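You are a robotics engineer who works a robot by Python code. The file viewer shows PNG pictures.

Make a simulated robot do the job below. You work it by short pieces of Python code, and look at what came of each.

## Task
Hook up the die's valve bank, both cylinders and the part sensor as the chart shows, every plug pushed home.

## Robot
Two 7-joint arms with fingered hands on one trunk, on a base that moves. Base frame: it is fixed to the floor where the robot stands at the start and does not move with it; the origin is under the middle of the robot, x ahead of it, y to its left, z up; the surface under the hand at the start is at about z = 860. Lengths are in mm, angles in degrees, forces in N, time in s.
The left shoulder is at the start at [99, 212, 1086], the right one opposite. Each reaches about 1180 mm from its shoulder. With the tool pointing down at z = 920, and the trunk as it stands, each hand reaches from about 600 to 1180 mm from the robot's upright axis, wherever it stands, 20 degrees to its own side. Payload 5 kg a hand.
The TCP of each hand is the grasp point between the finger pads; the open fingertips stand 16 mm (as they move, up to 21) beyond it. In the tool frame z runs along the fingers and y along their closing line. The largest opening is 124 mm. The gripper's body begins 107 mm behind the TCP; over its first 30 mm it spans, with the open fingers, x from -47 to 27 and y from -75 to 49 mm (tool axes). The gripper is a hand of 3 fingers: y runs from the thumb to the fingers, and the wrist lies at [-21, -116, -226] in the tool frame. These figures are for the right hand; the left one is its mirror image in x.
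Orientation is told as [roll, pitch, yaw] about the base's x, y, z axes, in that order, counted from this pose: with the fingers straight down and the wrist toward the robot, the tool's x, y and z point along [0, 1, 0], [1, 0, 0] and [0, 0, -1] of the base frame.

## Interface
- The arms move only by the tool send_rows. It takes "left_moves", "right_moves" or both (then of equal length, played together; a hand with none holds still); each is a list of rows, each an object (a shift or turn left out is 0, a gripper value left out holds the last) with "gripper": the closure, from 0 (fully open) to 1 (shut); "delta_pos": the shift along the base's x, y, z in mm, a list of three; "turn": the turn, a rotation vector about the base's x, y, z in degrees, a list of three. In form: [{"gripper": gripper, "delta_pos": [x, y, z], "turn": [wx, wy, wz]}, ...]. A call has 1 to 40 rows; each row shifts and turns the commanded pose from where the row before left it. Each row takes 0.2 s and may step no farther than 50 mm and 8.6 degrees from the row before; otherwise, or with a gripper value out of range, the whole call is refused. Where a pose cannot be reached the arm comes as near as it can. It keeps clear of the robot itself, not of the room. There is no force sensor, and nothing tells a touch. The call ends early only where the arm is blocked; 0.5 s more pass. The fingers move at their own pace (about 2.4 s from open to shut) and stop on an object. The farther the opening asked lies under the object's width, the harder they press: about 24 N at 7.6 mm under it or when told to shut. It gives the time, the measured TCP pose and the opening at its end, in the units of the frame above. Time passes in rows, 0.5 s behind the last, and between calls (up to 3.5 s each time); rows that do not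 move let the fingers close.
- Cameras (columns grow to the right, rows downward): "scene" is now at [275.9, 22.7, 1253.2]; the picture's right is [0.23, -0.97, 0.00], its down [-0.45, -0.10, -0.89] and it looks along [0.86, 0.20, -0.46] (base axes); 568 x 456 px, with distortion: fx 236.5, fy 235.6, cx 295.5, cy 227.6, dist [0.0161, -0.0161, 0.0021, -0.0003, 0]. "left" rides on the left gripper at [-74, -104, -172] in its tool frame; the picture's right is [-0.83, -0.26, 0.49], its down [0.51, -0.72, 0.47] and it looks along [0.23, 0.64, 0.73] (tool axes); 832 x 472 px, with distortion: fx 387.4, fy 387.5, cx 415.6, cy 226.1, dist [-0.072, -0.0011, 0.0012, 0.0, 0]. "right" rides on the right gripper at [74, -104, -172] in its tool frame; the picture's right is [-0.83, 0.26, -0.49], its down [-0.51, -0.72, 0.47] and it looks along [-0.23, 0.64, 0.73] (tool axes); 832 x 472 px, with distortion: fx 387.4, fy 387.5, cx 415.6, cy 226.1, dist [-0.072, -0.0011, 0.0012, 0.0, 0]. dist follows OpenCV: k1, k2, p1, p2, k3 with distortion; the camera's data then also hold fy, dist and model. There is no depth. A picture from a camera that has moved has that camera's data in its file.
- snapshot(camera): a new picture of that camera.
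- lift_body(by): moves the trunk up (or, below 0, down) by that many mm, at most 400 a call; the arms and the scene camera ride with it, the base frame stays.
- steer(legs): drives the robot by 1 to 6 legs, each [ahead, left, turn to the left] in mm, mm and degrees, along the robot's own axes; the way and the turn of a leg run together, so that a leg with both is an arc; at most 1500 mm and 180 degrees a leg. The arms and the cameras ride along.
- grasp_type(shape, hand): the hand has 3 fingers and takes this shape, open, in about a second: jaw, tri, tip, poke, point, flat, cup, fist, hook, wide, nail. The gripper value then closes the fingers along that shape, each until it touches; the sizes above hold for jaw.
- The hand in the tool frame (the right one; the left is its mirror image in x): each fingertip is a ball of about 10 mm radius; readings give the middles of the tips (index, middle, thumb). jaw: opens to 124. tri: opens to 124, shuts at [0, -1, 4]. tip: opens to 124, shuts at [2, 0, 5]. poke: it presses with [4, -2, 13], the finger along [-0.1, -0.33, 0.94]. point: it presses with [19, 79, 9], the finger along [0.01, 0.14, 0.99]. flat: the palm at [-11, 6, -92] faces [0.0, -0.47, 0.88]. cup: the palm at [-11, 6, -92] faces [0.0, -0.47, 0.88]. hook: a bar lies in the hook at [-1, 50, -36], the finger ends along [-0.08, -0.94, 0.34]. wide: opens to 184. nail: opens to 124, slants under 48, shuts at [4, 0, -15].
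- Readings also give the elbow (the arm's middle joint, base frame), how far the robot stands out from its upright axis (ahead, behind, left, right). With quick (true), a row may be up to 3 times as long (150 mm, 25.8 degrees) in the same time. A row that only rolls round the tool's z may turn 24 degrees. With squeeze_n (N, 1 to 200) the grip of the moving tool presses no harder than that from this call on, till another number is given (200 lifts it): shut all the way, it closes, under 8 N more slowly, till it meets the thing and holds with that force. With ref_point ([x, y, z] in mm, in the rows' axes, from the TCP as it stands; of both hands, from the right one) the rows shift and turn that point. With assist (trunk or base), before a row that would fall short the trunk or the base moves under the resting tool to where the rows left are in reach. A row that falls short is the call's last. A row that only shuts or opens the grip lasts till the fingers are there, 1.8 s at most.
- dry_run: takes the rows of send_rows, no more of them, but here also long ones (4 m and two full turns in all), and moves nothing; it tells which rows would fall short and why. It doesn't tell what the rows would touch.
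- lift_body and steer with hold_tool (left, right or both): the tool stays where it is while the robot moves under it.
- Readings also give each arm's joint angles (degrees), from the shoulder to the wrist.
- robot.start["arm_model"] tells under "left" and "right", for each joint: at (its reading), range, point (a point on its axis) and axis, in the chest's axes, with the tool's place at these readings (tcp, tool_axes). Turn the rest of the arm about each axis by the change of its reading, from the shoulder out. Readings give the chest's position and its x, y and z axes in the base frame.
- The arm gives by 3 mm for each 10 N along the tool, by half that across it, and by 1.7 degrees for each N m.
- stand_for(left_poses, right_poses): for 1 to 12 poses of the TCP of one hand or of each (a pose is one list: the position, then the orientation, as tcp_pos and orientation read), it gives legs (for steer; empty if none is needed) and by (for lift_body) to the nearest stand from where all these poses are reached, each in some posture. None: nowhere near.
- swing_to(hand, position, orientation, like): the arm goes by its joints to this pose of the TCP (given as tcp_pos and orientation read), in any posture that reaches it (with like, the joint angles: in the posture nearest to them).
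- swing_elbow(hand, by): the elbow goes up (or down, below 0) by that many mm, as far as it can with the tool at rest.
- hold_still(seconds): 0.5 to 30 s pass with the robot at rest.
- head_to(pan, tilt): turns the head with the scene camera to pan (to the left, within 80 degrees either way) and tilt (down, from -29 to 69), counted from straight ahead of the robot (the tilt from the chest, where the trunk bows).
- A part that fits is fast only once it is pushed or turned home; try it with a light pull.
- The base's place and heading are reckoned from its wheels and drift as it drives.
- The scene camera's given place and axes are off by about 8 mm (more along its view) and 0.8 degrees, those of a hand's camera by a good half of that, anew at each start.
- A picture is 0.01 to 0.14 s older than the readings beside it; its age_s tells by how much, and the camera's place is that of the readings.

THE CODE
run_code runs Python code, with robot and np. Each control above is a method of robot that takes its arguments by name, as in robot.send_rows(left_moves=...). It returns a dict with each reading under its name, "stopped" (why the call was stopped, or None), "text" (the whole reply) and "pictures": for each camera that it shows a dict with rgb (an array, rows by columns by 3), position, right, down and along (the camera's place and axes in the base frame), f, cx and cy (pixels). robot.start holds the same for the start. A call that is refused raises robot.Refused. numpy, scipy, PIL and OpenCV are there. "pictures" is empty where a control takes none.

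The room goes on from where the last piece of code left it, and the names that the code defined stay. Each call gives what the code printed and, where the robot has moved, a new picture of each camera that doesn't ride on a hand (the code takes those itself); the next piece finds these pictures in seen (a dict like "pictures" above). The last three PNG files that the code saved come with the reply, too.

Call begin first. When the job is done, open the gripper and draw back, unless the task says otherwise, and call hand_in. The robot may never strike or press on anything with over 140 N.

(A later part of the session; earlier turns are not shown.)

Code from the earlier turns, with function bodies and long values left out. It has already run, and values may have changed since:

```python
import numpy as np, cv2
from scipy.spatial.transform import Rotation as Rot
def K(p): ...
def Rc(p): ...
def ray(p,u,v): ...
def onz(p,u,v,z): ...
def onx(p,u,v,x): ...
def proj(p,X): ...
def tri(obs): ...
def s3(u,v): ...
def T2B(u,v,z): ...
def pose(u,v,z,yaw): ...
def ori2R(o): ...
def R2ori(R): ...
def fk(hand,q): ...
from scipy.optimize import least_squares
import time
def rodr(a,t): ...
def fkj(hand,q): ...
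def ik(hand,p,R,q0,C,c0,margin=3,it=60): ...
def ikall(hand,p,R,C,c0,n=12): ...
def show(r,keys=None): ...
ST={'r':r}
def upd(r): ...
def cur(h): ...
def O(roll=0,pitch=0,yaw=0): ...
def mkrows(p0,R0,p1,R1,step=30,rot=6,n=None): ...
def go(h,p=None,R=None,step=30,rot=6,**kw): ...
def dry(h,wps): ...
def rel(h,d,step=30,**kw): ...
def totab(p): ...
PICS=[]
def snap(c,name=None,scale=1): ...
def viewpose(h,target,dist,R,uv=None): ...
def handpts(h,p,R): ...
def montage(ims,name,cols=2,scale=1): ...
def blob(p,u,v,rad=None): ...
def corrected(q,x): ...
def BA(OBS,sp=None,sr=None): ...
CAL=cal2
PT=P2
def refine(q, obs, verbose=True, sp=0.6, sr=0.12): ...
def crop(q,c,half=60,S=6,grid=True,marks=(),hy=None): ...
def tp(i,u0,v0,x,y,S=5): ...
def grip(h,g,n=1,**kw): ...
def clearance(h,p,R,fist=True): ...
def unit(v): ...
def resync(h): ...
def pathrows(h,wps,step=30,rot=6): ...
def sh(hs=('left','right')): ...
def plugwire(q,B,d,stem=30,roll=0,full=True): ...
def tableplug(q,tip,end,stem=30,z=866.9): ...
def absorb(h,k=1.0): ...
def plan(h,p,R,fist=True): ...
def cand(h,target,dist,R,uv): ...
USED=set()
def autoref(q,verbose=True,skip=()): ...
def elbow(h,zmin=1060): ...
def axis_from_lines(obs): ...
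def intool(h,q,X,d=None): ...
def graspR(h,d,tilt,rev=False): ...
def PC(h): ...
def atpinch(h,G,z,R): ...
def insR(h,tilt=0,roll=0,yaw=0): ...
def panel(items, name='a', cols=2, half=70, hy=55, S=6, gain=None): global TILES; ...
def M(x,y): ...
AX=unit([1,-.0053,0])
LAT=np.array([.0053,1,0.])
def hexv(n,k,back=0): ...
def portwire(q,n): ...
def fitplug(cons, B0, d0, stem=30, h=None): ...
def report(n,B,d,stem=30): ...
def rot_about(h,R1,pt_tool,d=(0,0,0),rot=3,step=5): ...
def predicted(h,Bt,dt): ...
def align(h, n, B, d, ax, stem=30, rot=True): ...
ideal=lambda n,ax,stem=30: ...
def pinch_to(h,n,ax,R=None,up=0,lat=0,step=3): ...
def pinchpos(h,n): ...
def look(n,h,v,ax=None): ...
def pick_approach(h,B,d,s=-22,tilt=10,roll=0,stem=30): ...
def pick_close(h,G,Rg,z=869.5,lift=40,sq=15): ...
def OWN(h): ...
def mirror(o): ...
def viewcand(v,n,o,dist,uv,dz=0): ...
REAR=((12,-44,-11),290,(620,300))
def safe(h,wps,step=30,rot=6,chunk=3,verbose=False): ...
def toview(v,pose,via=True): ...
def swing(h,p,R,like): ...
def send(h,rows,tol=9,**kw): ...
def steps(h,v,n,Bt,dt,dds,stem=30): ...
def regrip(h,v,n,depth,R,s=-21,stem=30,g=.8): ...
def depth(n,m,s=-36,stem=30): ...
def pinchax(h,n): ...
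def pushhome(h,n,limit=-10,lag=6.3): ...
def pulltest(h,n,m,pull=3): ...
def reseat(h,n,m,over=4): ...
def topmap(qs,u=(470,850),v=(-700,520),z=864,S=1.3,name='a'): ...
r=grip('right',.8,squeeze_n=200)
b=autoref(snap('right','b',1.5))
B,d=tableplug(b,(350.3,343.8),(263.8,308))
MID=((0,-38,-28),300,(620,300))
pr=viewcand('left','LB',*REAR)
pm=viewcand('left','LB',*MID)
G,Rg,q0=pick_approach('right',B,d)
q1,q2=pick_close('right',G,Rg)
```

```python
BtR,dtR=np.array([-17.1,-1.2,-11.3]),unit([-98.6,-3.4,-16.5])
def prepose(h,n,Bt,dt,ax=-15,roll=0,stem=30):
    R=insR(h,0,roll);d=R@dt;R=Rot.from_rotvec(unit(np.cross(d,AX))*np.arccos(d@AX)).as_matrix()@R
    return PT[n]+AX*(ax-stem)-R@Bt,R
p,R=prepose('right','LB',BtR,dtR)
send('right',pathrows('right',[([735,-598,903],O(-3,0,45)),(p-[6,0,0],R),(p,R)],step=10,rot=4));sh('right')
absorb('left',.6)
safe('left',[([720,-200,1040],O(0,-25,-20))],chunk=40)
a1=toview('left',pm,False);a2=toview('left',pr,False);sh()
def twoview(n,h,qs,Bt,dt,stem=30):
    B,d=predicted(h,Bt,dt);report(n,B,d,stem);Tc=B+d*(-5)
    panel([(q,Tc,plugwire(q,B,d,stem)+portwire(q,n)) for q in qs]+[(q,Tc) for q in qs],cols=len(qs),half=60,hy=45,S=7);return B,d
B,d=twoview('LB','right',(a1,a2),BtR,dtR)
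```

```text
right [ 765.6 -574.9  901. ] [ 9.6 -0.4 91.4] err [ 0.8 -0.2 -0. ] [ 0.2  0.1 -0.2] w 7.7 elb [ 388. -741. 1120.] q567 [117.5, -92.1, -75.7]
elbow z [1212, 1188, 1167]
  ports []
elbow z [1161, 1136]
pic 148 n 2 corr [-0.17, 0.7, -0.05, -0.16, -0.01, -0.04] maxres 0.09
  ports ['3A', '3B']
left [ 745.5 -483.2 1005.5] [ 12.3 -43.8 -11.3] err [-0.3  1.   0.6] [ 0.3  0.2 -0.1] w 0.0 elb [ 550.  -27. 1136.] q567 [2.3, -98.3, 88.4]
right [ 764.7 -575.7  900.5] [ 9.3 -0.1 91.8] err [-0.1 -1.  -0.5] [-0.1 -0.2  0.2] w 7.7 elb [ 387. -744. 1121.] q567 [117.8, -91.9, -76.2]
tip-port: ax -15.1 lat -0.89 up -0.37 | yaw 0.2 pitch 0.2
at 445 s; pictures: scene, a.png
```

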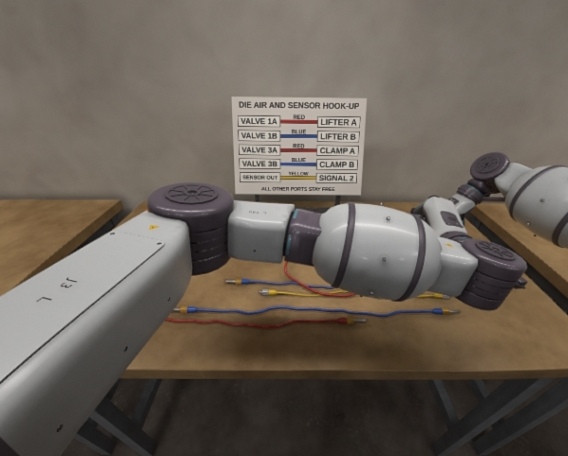

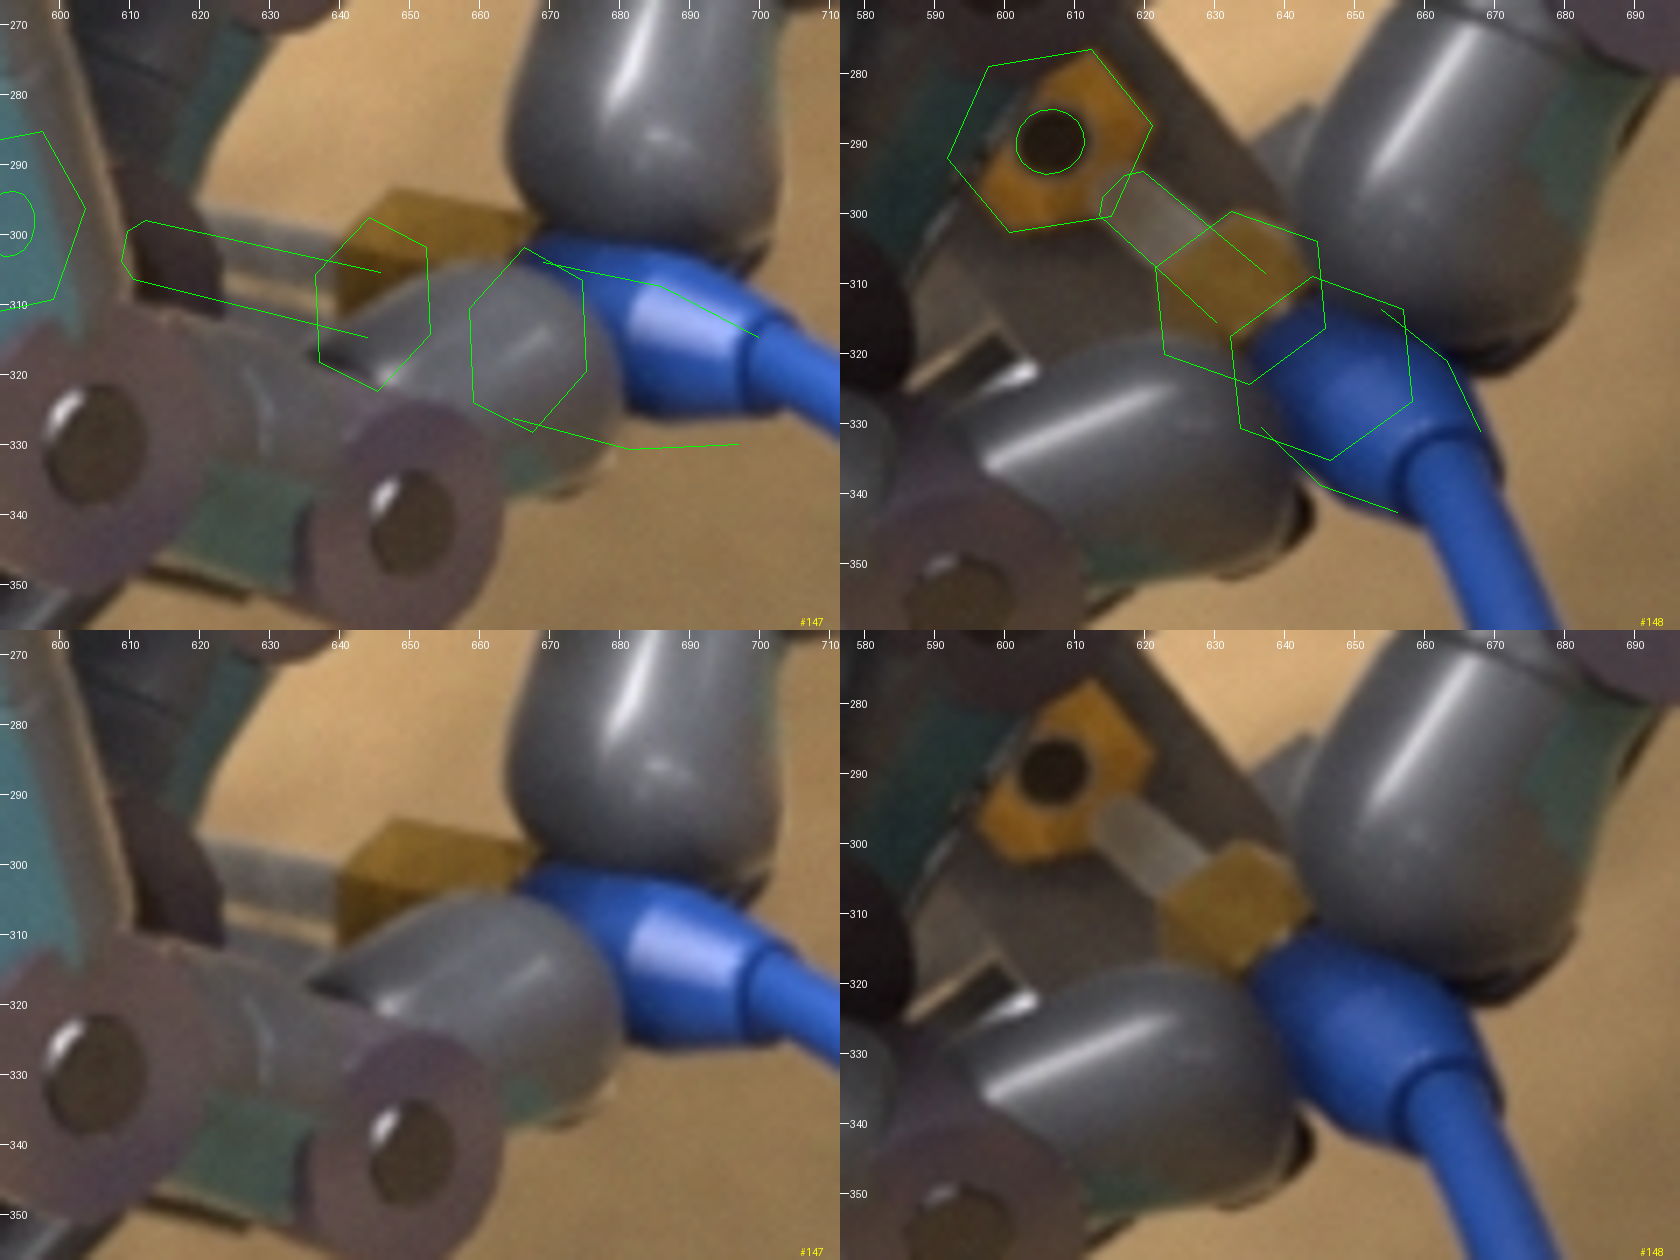

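```python
KF=[PICS[i] for i in list(range(0,16))+[36,51,99,100,135,142]]
def gray(q):
    if 'g' not in q: q['g']=cv2.cvtColor(q['rgb'],cv2.COLOR_RGB2GRAY).astype(np.float32)
    return q['g']
def fproj(q,X):
    c=(X-q['position'])@Rc(q);x=c[...,0]/c[...,2];y=c[...,1]/c[...,2];k1,k2,p1,p2,_=q['dist'];r2=x*x+y*y;f=1+k1*r2+k2*r2*r2
    u=(x*f+2*p1*x*y+p2*(r2+2*x*x))*q['f']+q['cx'];v=(y*f+p1*(r2+2*y*y)+2*p2*x*y)*q['fy']+q['cy']
    bad=(c[...,2]<60)|(r2>2.2);u=np.where(bad,-99,u);return u.astype(np.float32),v.astype(np.float32)
UP=np.array([0,0,1.]);CH_UP=unit([1080.7-963.4,0,1254.8-983.5]);CH_N=np.cross(LAT,CH_UP)*-1
BAS={'f':(LAT,UP,.6),'t':(LAT,AX,.6),'c':(LAT,CH_UP,1.)}
def grid(kind,n):
    e1,e2,s=BAS[kind];a=np.arange(-n,n+1)*s;return a[None,:,None]*e1+a[:,None,None]*e2
def samp(q,X):
    u,v=fproj(q,X)
    if u.min()<1 or u.max()>830 or v.min()<1 or v.max()>470:return None
    return cv2.remap(gray(q),u.reshape(-1,u.shape[-1]),v.reshape(-1,u.shape[-1]),cv2.INTER_LINEAR).reshape(u.shape)
def nz(P):
    P=P-P.mean((-1,-2),keepdims=True);return P/(np.sqrt((P*P).sum((-1,-2),keepdims=True))+1e-6)
LM=[];t0=time.time()
for q in KF:
    pts=cv2.goodFeaturesToTrack(gray(q),220,.01,9,blockSize=7)[:,0]
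    for u,v in pts:
        o,r_=ray(q,u,v);best=None
        for kind in 'ftc':
            if kind=='f':ts=(np.arange(830,853,.5)-o[0])/r_[0]
            elif kind=='t':ts=(np.arange(862,868,.4)-o[2])/r_[2]
            else:ts=(np.array([963.4,16,983.5])-o)@CH_N/(r_@CH_N)+np.arange(-10,10,.8)
            Xs=o+ts[:,None]*r_;Xm=Xs[len(Xs)//2]
            if ts.min()<0 or ts.max()>(520 if kind=='c' else 400):continue
            if kind=='f' and not(862<Xm[2]<975):continue
            if kind=='t' and not(830<Xm[0]<900):continue
            if kind=='c' and not(985<Xm[2]<1250 and -400<Xm[1]<15):continue
            if min(np.linalg.norm(Xm-X) for X in PT.values())<15:continue
            G_=Xs[:,None,None,:]+grid(kind,9)[None];P0=samp(q,G_)
            if P0 is None or P0[len(Xs)//2].std()<6:continue
            P0n=nz(P0);sc=[]
            for q2 in KF:
                if q2 is q or unit(Xm-q2['position'])@r_>.985 or np.linalg.norm(Xm-q2['position'])>(560 if kind=='c' else 440):continue
                P=samp(q2,G_)
                if P is None:continue
                s_=(nz(P)*P0n).sum((1,2))
                if s_.max()>.9 and 0<s_.argmax()<len(s_)-1:sc.append(s_)
            if len(sc)<2:continue
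            s_=np.mean(sc,0);k=s_.argmax()
            if s_[k]>.9 and (best is None or s_[k]*len(sc)>best[0]):best=(s_[k]*len(sc),Xs[k],kind,P0[k],ts[k])
        if best:LM.append(best)
LM.sort(key=lambda l:l[4]-8*l[0]);keep=[]
for l in LM:
    if all(np.linalg.norm(l[1]-k[1])>(14 if l[2]=='c' else 6) for k in keep):keep.append(l)
LM=keep;print(len(LM),{k:sum(l[2]==k for l in LM) for k in 'ftc'},time.time()-t0)
def lmobs(q,srch=8,thr=.9):
    obs=[]
    for _,X,kind,Tm,_ in LM:
        e1,e2,s=BAS[kind];n_=np.cross(e1,e2)
        if abs(unit(X-q['position'])@n_)<.25 or np.linalg.norm(X-q['position'])>560:continue
        P=samp(q,X+grid(kind,9+srch))
        if P is None:continue
        m=cv2.matchTemplate(P,Tm,cv2.TM_CCOEFF_NORMED);i,j=np.unravel_index(m.argmax(),m.shape)
        if m[i,j]<thr or not(0<i<2*srch and 0<j<2*srch):continue
        di=.5*(m[i-1,j]-m[i+1,j])/(m[i-1,j]-2*m[i,j]+m[i+1,j]);dj=.5*(m[i,j-1]-m[i,j+1])/(m[i,j-1]-2*m[i,j]+m[i,j+1])
        obs.append((X,*proj(q,X+(j+dj-srch)*s*e1+(i+di-srch)*s*e2),kind))
    return obs
for i in (58,66,110,148,147,46,59):
    q=PICS[i];autoref(q,False);ob=lmobs(q)
    e=np.array([np.array(o[1:3])-proj(q,o[0]) for o in ob]).reshape(-1,2)
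    for k in 'ftc':
        m=np.array([o[3]==k for o in ob],bool)
        if m.any():print(i,q['ports'],k,m.sum(),np.median(e[m],0).round(2).tolist(),e[m].std(0).round(2).tolist())
```

```text
316 {'f': 231, 't': 10, 'c': 75} 38.93089771270752
58 ['2A', '2B', '3A', '3B', 'LB'] f 80 [0.03, 0.03] [0.36, 0.73]
58 ['2A', '2B', '3A', '3B', 'LB'] t 2 [-0.52, 0.51] [0.21, 0.01]
58 ['2A', '2B', '3A', '3B', 'LB'] c 9 [0.67, 0.28] [0.18, 0.23]
66 ['1B', '2A', '2B', '3A', '3B', 'LB'] f 90 [0.03, 0.01] [0.34, 0.64]
66 ['1B', '2A', '2B', '3A', '3B', 'LB'] t 1 [-0.37, 0.48] [0.0, 0.0]
66 ['1B', '2A', '2B', '3A', '3B', 'LB'] c 11 [0.48, -0.04] [0.29, 0.18]
110 ['2B', '3A', '3B', 'CB'] f 95 [0.01, -0.04] [0.47, 0.31]
110 ['2B', '3A', '3B', 'CB'] c 34 [0.03, -0.15] [0.16, 0.21]
148 ['3A', '3B'] f 53 [0.04, 0.01] [0.42, 0.44]
148 ['3A', '3B'] t 2 [0.16, -0.1] [0.03, 0.05]
148 ['3A', '3B'] c 6 [-0.03, 0.0] [0.06, 0.14]
147 [] f 28 [1.51, -3.9] [0.8, 1.47]
147 [] t 2 [1.28, -3.27] [0.13, 0.2]
147 [] c 3 [1.13, -3.21] [0.05, 0.05]
46 ['3A', '3B'] f 35 [-0.01, 0.01] [0.37, 0.44]
46 ['3A', '3B'] t 2 [0.7, -1.16] [0.53, 0.13]
46 ['3A', '3B'] c 6 [1.01, -0.21] [0.35, 0.21]
59 [] f 14 [-2.26, -0.07] [0.47, 0.25]
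59 [] c 4 [-0.74, -1.12] [0.19, 0.39]
at 445 s; pictures: none, as the robot has not moved
```

```python
def refine2(q,obs,w,sp=1.2,sr=.25):
    c=CAL[q['cam']];X=np.array([o[0] for o in obs]);uv=np.array([o[1:3] for o in obs],float);w=np.array(w)[:,None]
    def f(x): return np.r_[((np.atleast_2d(proj(corrected(q,c+x),X))-uv)/w).ravel(),x/np.array([sp]*3+[sr]*3)]
    s=least_squares(f,np.zeros(6),loss='cauchy',f_scale=1.5) if False else least_squares(f,least_squares(f,np.zeros(6),loss='soft_l1').x,loss='cauchy',f_scale=1.5)
    q.update(corrected(q,c+s.x));return s.x
def portobs(q,tol=2.5):
    obs=[];nm=[];H,W=q['rgb'].shape[:2]
    for n,X in PT.items():
        if n in USED:continue
        c=(X-q['position'])@Rc(q)
        if c[2]<80 or abs(c[0]/c[2])>1.25 or abs(c[1]/c[2])>.8:continue
        u,v=proj(q,X)
        if not(8<u<W-8 and 8<v<H-8):continue
        ring=proj(q,[X+[0,3.5*np.cos(a),3.5*np.sin(a)] for a in np.arange(12)*np.pi/6])
        re=np.sqrt(abs(cv2.contourArea(ring.astype(np.float32)))/np.pi)
        if re<1.8:continue
        a,b,r_=blob(q,u,v)
        if np.hypot(a-u,b-v)>tol or not .8<r_/re<1.3:continue
        ring2=proj(q,[X+[0,7*np.cos(t),7*np.sin(t)] for t in np.arange(12)*np.pi/6])+[a-u,b-v]
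        ring2=np.clip(np.round(ring2).astype(int),0,[W-1,H-1]);col=q['rgb'][ring2[:,1],ring2[:,0]].astype(float)
        if np.sort(col[:,0])[1]<float(q['rgb'][int(round(b)),int(round(a)),0])*1.5+8:continue
        obs.append((X,a,b));nm.append(n)
    return obs,nm
def autoref(q,verbose=True):
    refine(q,[]);x=np.zeros(6);ob=[]
    for srch in (10,4):
        ob2=lmobs(q,srch)
        if len(ob2)<4:break
        ob=ob2;x=refine2(q,ob,[.8 if o[3]=='c' else .4 for o in ob])
    po,nm=portobs(q,2.0 if ob else 3.5)
    if po:x=refine2(q,ob+po,[.8 if o[3]=='c' else .4 for o in ob]+[.15]*len(po))
    q['ports']=nm
    if verbose:print('pic',q['id'],'lm',len(ob),nm,'corr',x.round(2).tolist())
    return q
autoref(a1);autoref(a2)
cons=[('ax',M(235,871)),('ax',M(325,886)),(-36,M(765,993)),(27,M(1120,825)),('ax',M(1170,866)),(-36,M(1441,1100))]
B,d=fitplug(cons,B,[1,0,0]);report('LB',B,d);Bt,dt=intool('right',a2,B,d);print(Bt,dt*100)
T1=[(q,B-5*d,plugwire(q,B,d)+portwire(q,'LB')) for q in (a1,a2)]
def alignlook(h,v,n,B,d,Bt,dt,T1,ax=-7,stem=30):
    align(h,n,B,d,ax,stem);sh(h)
    a=autoref(snap(v));B,d=predicted(h,Bt,dt);report(n,B,d,stem)
    panel(T1+[(a,PT[n]-[22,0,0],plugwire(a,*ideal(n,ax,stem),stem)+portwire(a,n)),(a,PT[n]-[22,0,0])],half=55,hy=40,S=7);return a
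a=alignlook('right','left','LB',B,d,Bt,dt,T1)
```

```text
pic 147 lm 33 [] corr [-0.82, 2.53, -0.11, -0.04, -0.06, -0.04]
pic 148 lm 65 ['3A', '3B'] corr [-0.16, 0.7, 0.29, -0.17, -0.05, -0.1]
res [-0.2, 0.3, -0.2, -0.1, -0.1, -0.1, 0.0, 0.1, 0.2]
tip-port: ax -15.1 lat -0.51 up 0.78 | yaw 0.6 pitch 1.4
[-17.   -1.1 -11.8] [-98.2  -2.6 -18.6]
right [ 771.9 -574.   899.8] [10.7 -0.3 91.1] err [-0.7 -0.3 -1.7] [ 0.1 -0.2  0.1] w 7.7 elb [ 396. -736. 1118.] q567 [117.8, -93.2, -75.9]
pic 149 lm 64 ['3A', '3B', 'LB'] corr [-0.31, 0.89, 0.48, -0.2, -0.04, -0.08]
tip-port: ax -7.6 lat 0.67 up -1.12 | yaw -0.1 pitch 0.0
at 446 s; pictures: scene, a.png
```

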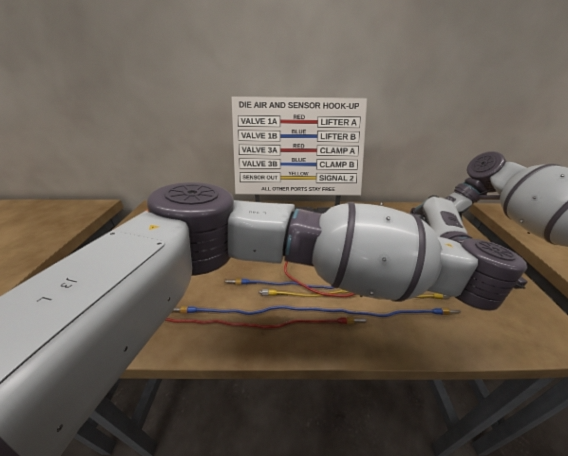

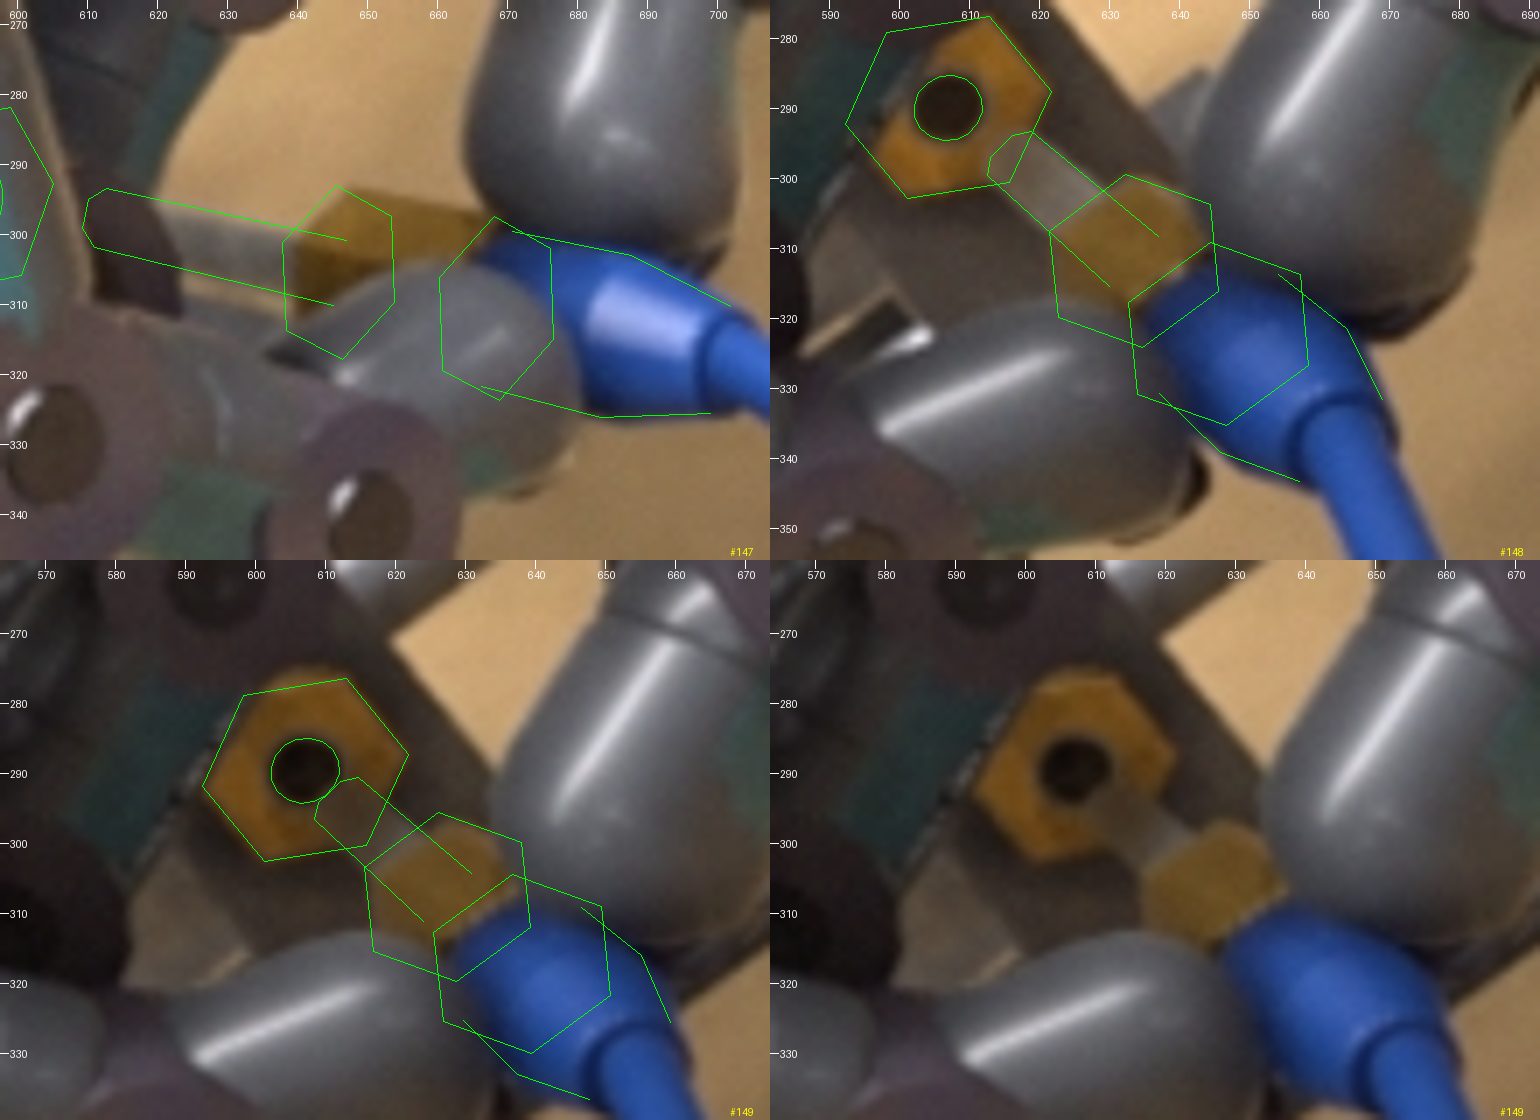

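```python
USED.add('LB');rel('right',[0,0,.4])
steps('right','left','LB',Bt,dt,(11,6,5))
```

```text
tip-port: ax 4.5 lat 0.79 up -1.02 | yaw -0.1 pitch 0.0
  err [ 0.4 -0.2 -2. ] w 7.7
tip-port: ax 11.3 lat -0.55 up 0.07 | yaw -0.1 pitch 0.0
  err [ 1.2 -1.5 -0.9] w 7.7
tip-port: ax 13.2 lat 1.70 up 0.48 | yaw 0.1 pitch 0.0
  err [-1.9  0.6 -0.5] w 6.8
at 451 s; pictures: scene, a.png
```

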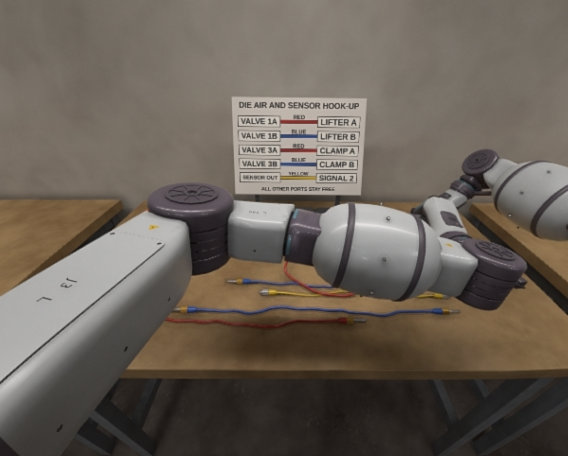

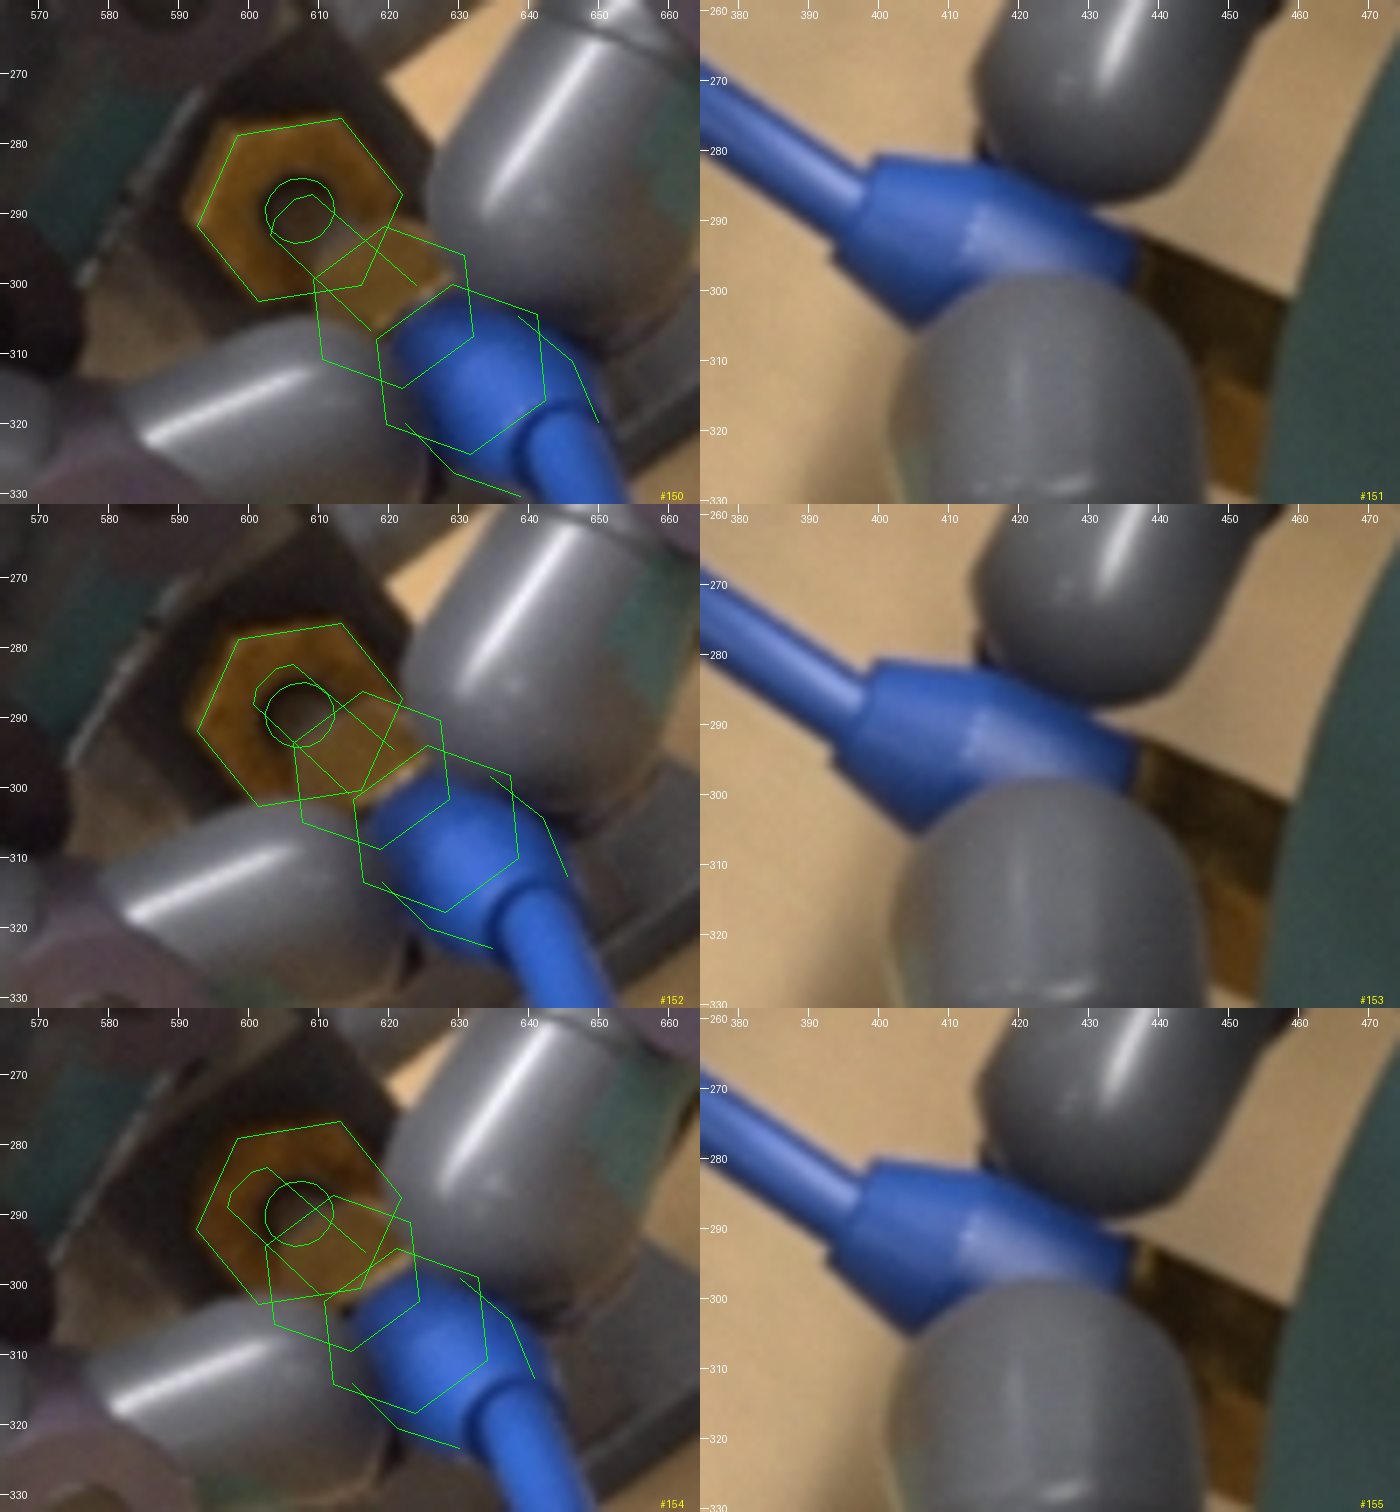

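```python
depth('LB',M(515,1427))
rel('right',AX*2,step=1);sh('right')
L=regrip('right','left','LB',14,insR('right',28))
panel(L)
```

```text
#154 depth 11.0 miss 1.3
right [ 795.3 -574.2  900.5] [10.7 -0.4 91.1] err [-1.4 -0.4 -1.4] [ 0.2 -0.2  0.1] w 6.0 elb [ 418. -714. 1122.] q567 [116.7, -95.0, -78.1]
pinch [-37.8  -0.3  -1. ] cmd [-37.  -0.   0.] w 24.2
at 457 s; pictures: scene, a.png
```

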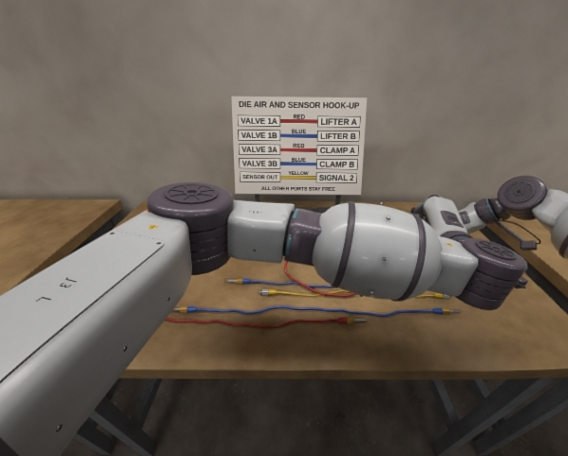

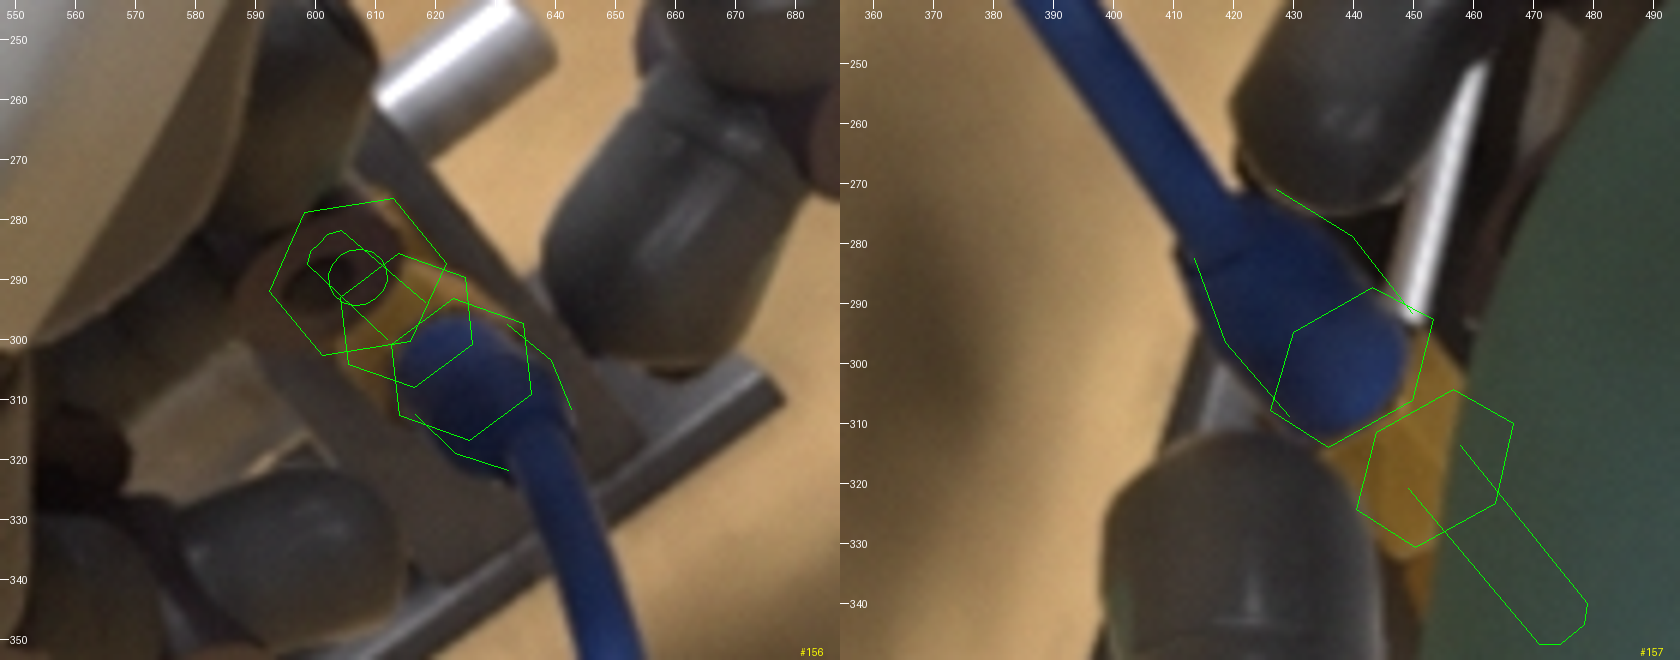

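```python
def closepush(h,v,n,limit=-10,stem=30):
    r=grip(h,1,2,squeeze_n=8);r=grip(h,1,1,squeeze_n=200);pinchpos(h,n);print(r[h+'_fingertips'])
    L=look(n,h,v)
    m=pushhome(h,n,limit);L+=look(n,h,v,30)
    rel(h,-AX*5,step=2,tol=12);m=pinchax(h,n)[0]
    pulltest(h,n,m,3.2);L+=look(n,h,v,30)
    panel(L,hy=42);return m
m=closepush('right','left','LB')
```

```text
pinch [-37.7  -0.4  -0.5] cmd [-37.  -0.   0.] w 9.0
[[6.5, 11.5, -14.9], [-12.7, -3.2, -69.3], [3.1, -17.9, -17.4]]
cmd,meas [(-37.0, -37.7), (-33.0, -34.9), (-29.0, -31.9), (-27.0, -30.1), (-25.0, -26.7), (-23.0, -26.3), (-21.0, -24.7), (-19.0, -22.5), (-17.0, -20.5), (-15.0, -20.1), (-13.0, -19.6)]
pull: meas -20.9 cmd -23.4
at 469 s; pictures: scene, a.png
```

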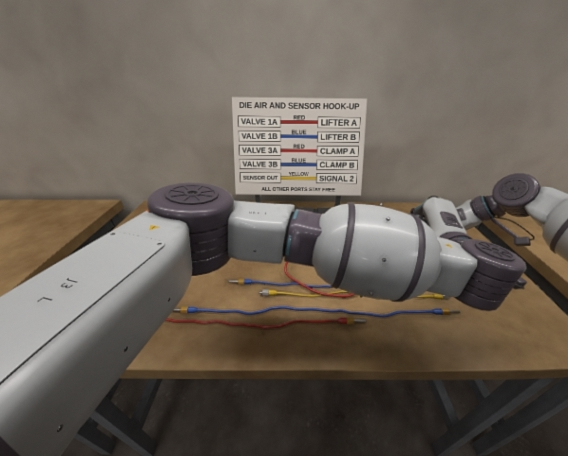

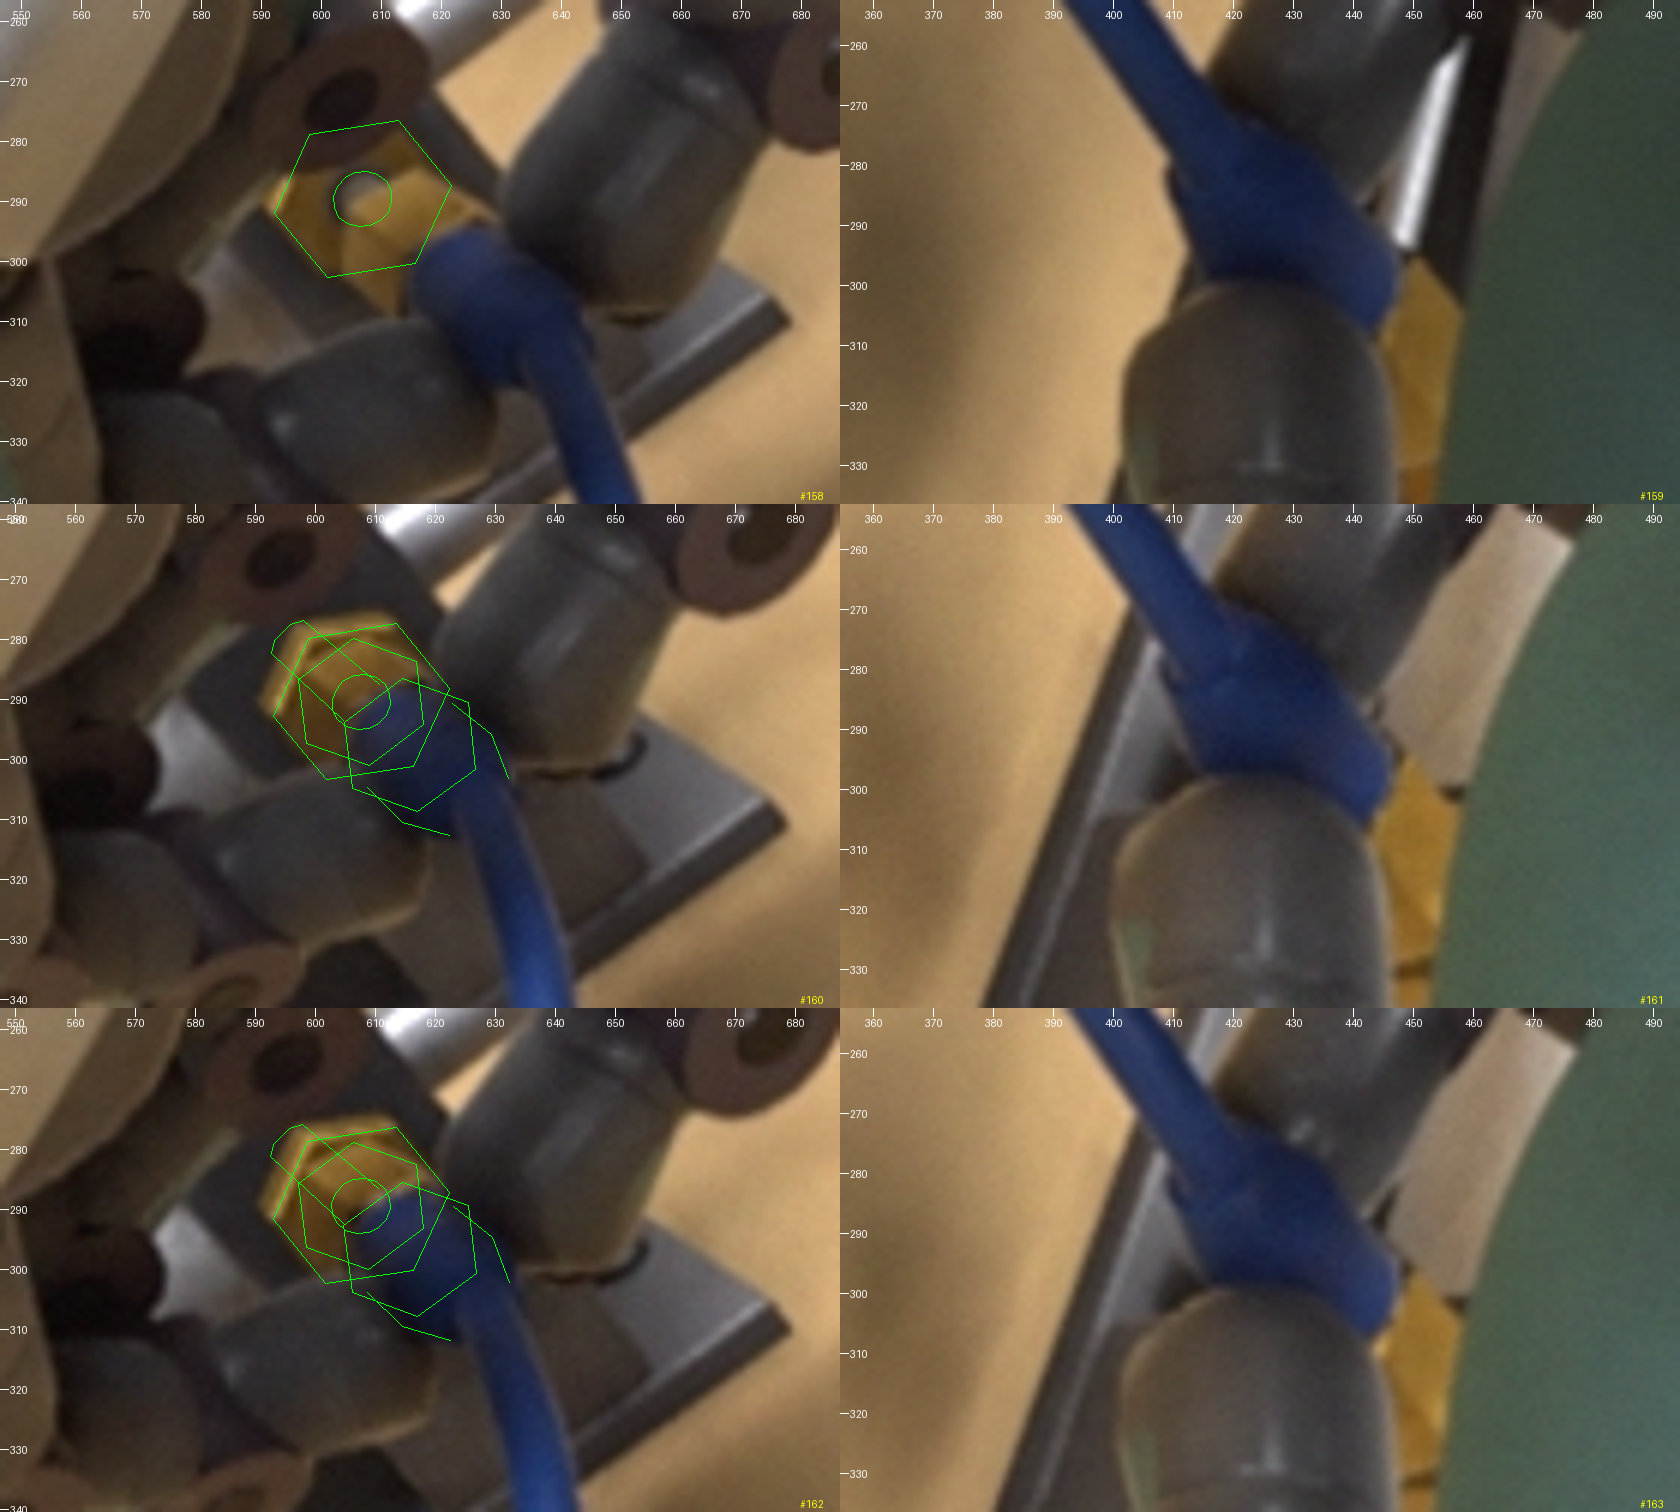

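```python
def letgo(h,n,m,g=.78,side=None):
    reseat(h,n,m,5);grip(h,g,2);sg=1 if h=='left' else -1
    rel(h,[-8,0,22],step=6);rel(h,[-30,sg*40,60],step=15)
letgo('right','LB',m)
a=toview('left',viewcand('left','LB',(-12,-22,-45),330,(620,300)),False);sh()
def gapview(q,n,stem=30): return [(q,PT[n]-[18,0,0],portwire(q,n)+plugwire(q,*ideal(n,stem,stem),stem)),(q,PT[n]-[18,0,0])]
panel(gapview(a,'LB'),half=45,hy=30,S=9)
```

```text
seat: meas -18.4 cmd -15.2
[-12. -22. -45.] tcp [ 868.1 -450.6 1016. ] az/el [-69.8  46. ] clr [156.3  46.3  79.7] ik 0 [ 550.  100. 1251.]
elbow z [1124, 1138, 1181, 1189]
pic 164 lm 30 [] corr [1.44, 0.4, -0.64, -0.1, -0.06, -0.11]
left [ 866.3 -449.2 1016.1] [-11.8 -22.  -45.3] err [-1.8  1.4  0.1] [ 0.1 -0.1 -0.2] w 0.0 elb [ 557.  110. 1189.] q567 [76.0, -28.7, 28.2]
right [ 782.3 -614.5  978.4] [-28.2   0.1  90.1] err [ 0.7  0.  -0.8] [-0.1 -0.2  0.1] w 29.1 elb [ 266. -820. 1144.] q567 [114.3, -63.1, -89.1]
at 480 s; pictures: scene, a.png
```

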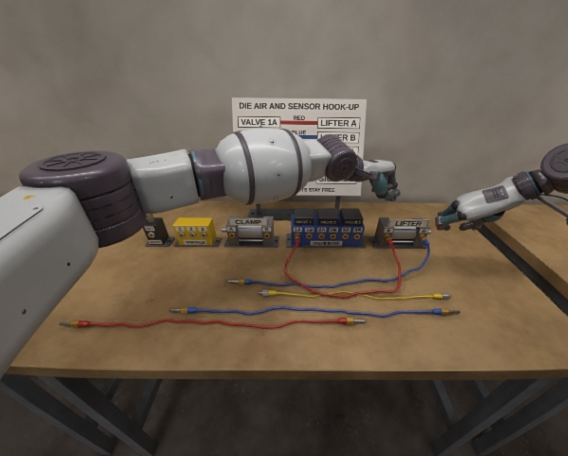

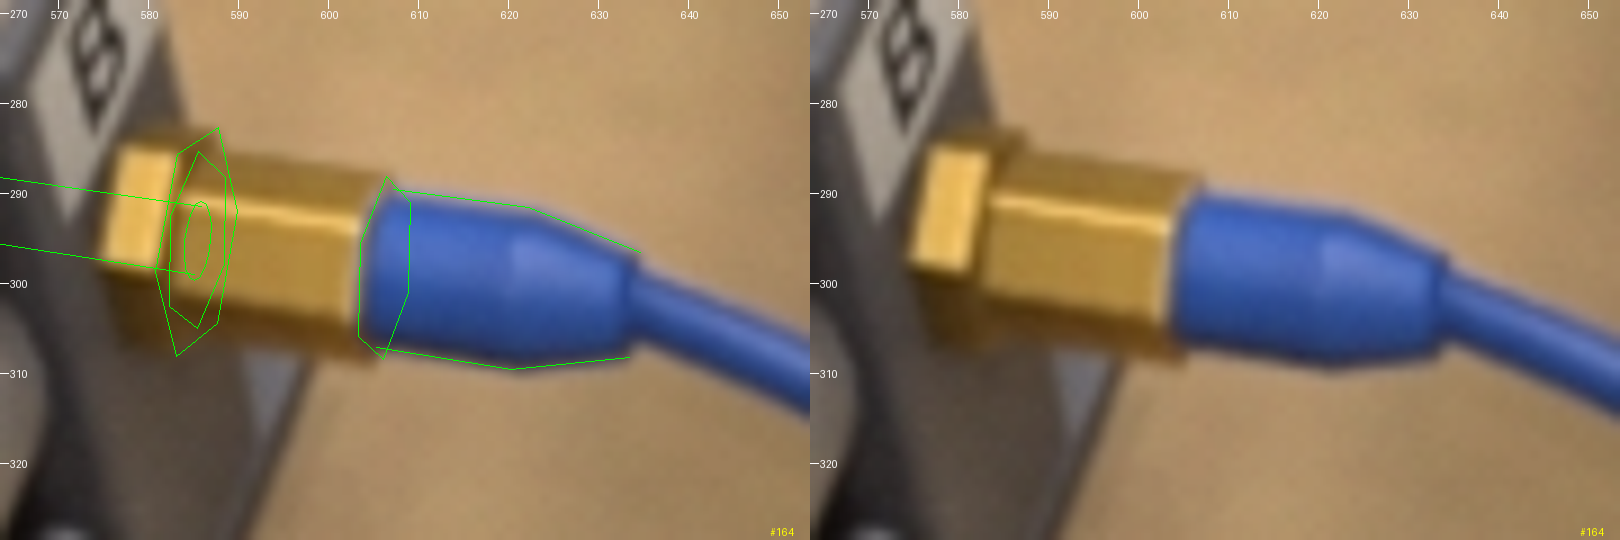

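```python
def onv(q,u,v,y):
    o,d_=ray(q,u,v);return o+d_*(y-o[1])/d_[1]
for i,uvs in ((88,[(559.5,336),(586,344)]),(59,[(627.5,326),(659,327)]),(65,[(617.5,333.5),(640,330)])):
    q=autoref(PICS[i],False);p,R=q['pose']['right']
    for y in (45,52,59):
        print(i,y,[R.T@(onv(q,*uv,p[1]+y)-p) for uv in uvs])
# rear views: disc centres of the middle finger's joints
for i,uvs in ((47,[(587,312),(618,263.5)]),(58,[(582,315),(618.5,267)]),(66,[(562,315),(597,265.5)])):
    q=PICS[i];p,R=q['pose']['right']
    for uv in uvs:
        o,d_=ray(q,*uv);o=R.T@(o-p);d_=R.T@d_;print(i,o+d_*(-4-o[0])/d_[0])
safe('right',[([720,-600,1020],O(-5,-5,45)),([700,-520,1030],O(0,-15,0))],chunk=40);upd(robot.grasp_type(shape='fist',hand='right'))
absorb('left',.6)
safe('left',[([780,-300,1050],O(0,-15,-20)),([690,60,1000],O(0,0,0))],chunk=40)
upd(robot.grasp_type(shape='nail',hand='left'));r=grip('left',.8,squeeze_n=200)
go('left',[688,70,960],O(0,0,0));sh()
a=autoref(snap('left','b',1.5))
s=snap('scene');topmap([s],name='c')
panel([(a,[688,5,867])],half=80,hy=55,cols=1)
```

```text
88 45 [array([-25.5,  45. , -36.5]), array([ -7.5,  45.1, -35.7])]
88 52 [array([-24.8,  52. , -41.8]), array([ -7.3,  52.1, -41.1])]
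88 59 [array([-24.1,  59. , -47.2]), array([ -7.2,  59.1, -46.5])]
59 45 [array([-25.2,  45.2, -36.5]), array([ -7.2,  45.2, -33.5])]
59 52 [array([-24.2,  52.3, -41.4]), array([ -6.7,  52.3, -38.5])]
59 59 [array([-23.2,  59.3, -46.3]), array([ -6.3,  59.3, -43.5])]
65 45 [array([-24.6,  44.9, -36.5]), array([-10.6,  44.9, -34.7])]
65 52 [array([-22.3,  51.9, -41.3]), array([ -8.8,  51.9, -39.5])]
65 59 [array([-20.1,  58.9, -46.1]), array([ -7. ,  58.9, -44.3])]
47 [ -4.   29.6 -37.3]
47 [ -4.   -3.3 -48.2]
58 [ -4.   29.6 -40. ]
58 [ -4.   -3.6 -51.2]
66 [ -4.   32.1 -39.7]
66 [ -4.   -2.1 -50.6]
left [687.1  70.  961.2] [0. 0. 0.] err [-0.9 -0.   1.2] [ 0. -0.  0.] w 26.0 elb [ 319.  455. 1217.] q567 [56.6, -68.9, 67.6]
right [ 700.3 -519.5 1029.6] [  0.1 -14.9   0.1] err [ 0.3  0.5 -0.4] [0.1 0.1 0.1] w 0.0 elb [ 211. -845. 1169.] q567 [48.9, -62.3, 56.2]
pic 165 lm 45 ['CA', 'CB'] corr [1.41, -0.54, -0.54, -0.2, -0.12, -0.01]
at 494 s; pictures: scene, b.png, c.png, a.png
```

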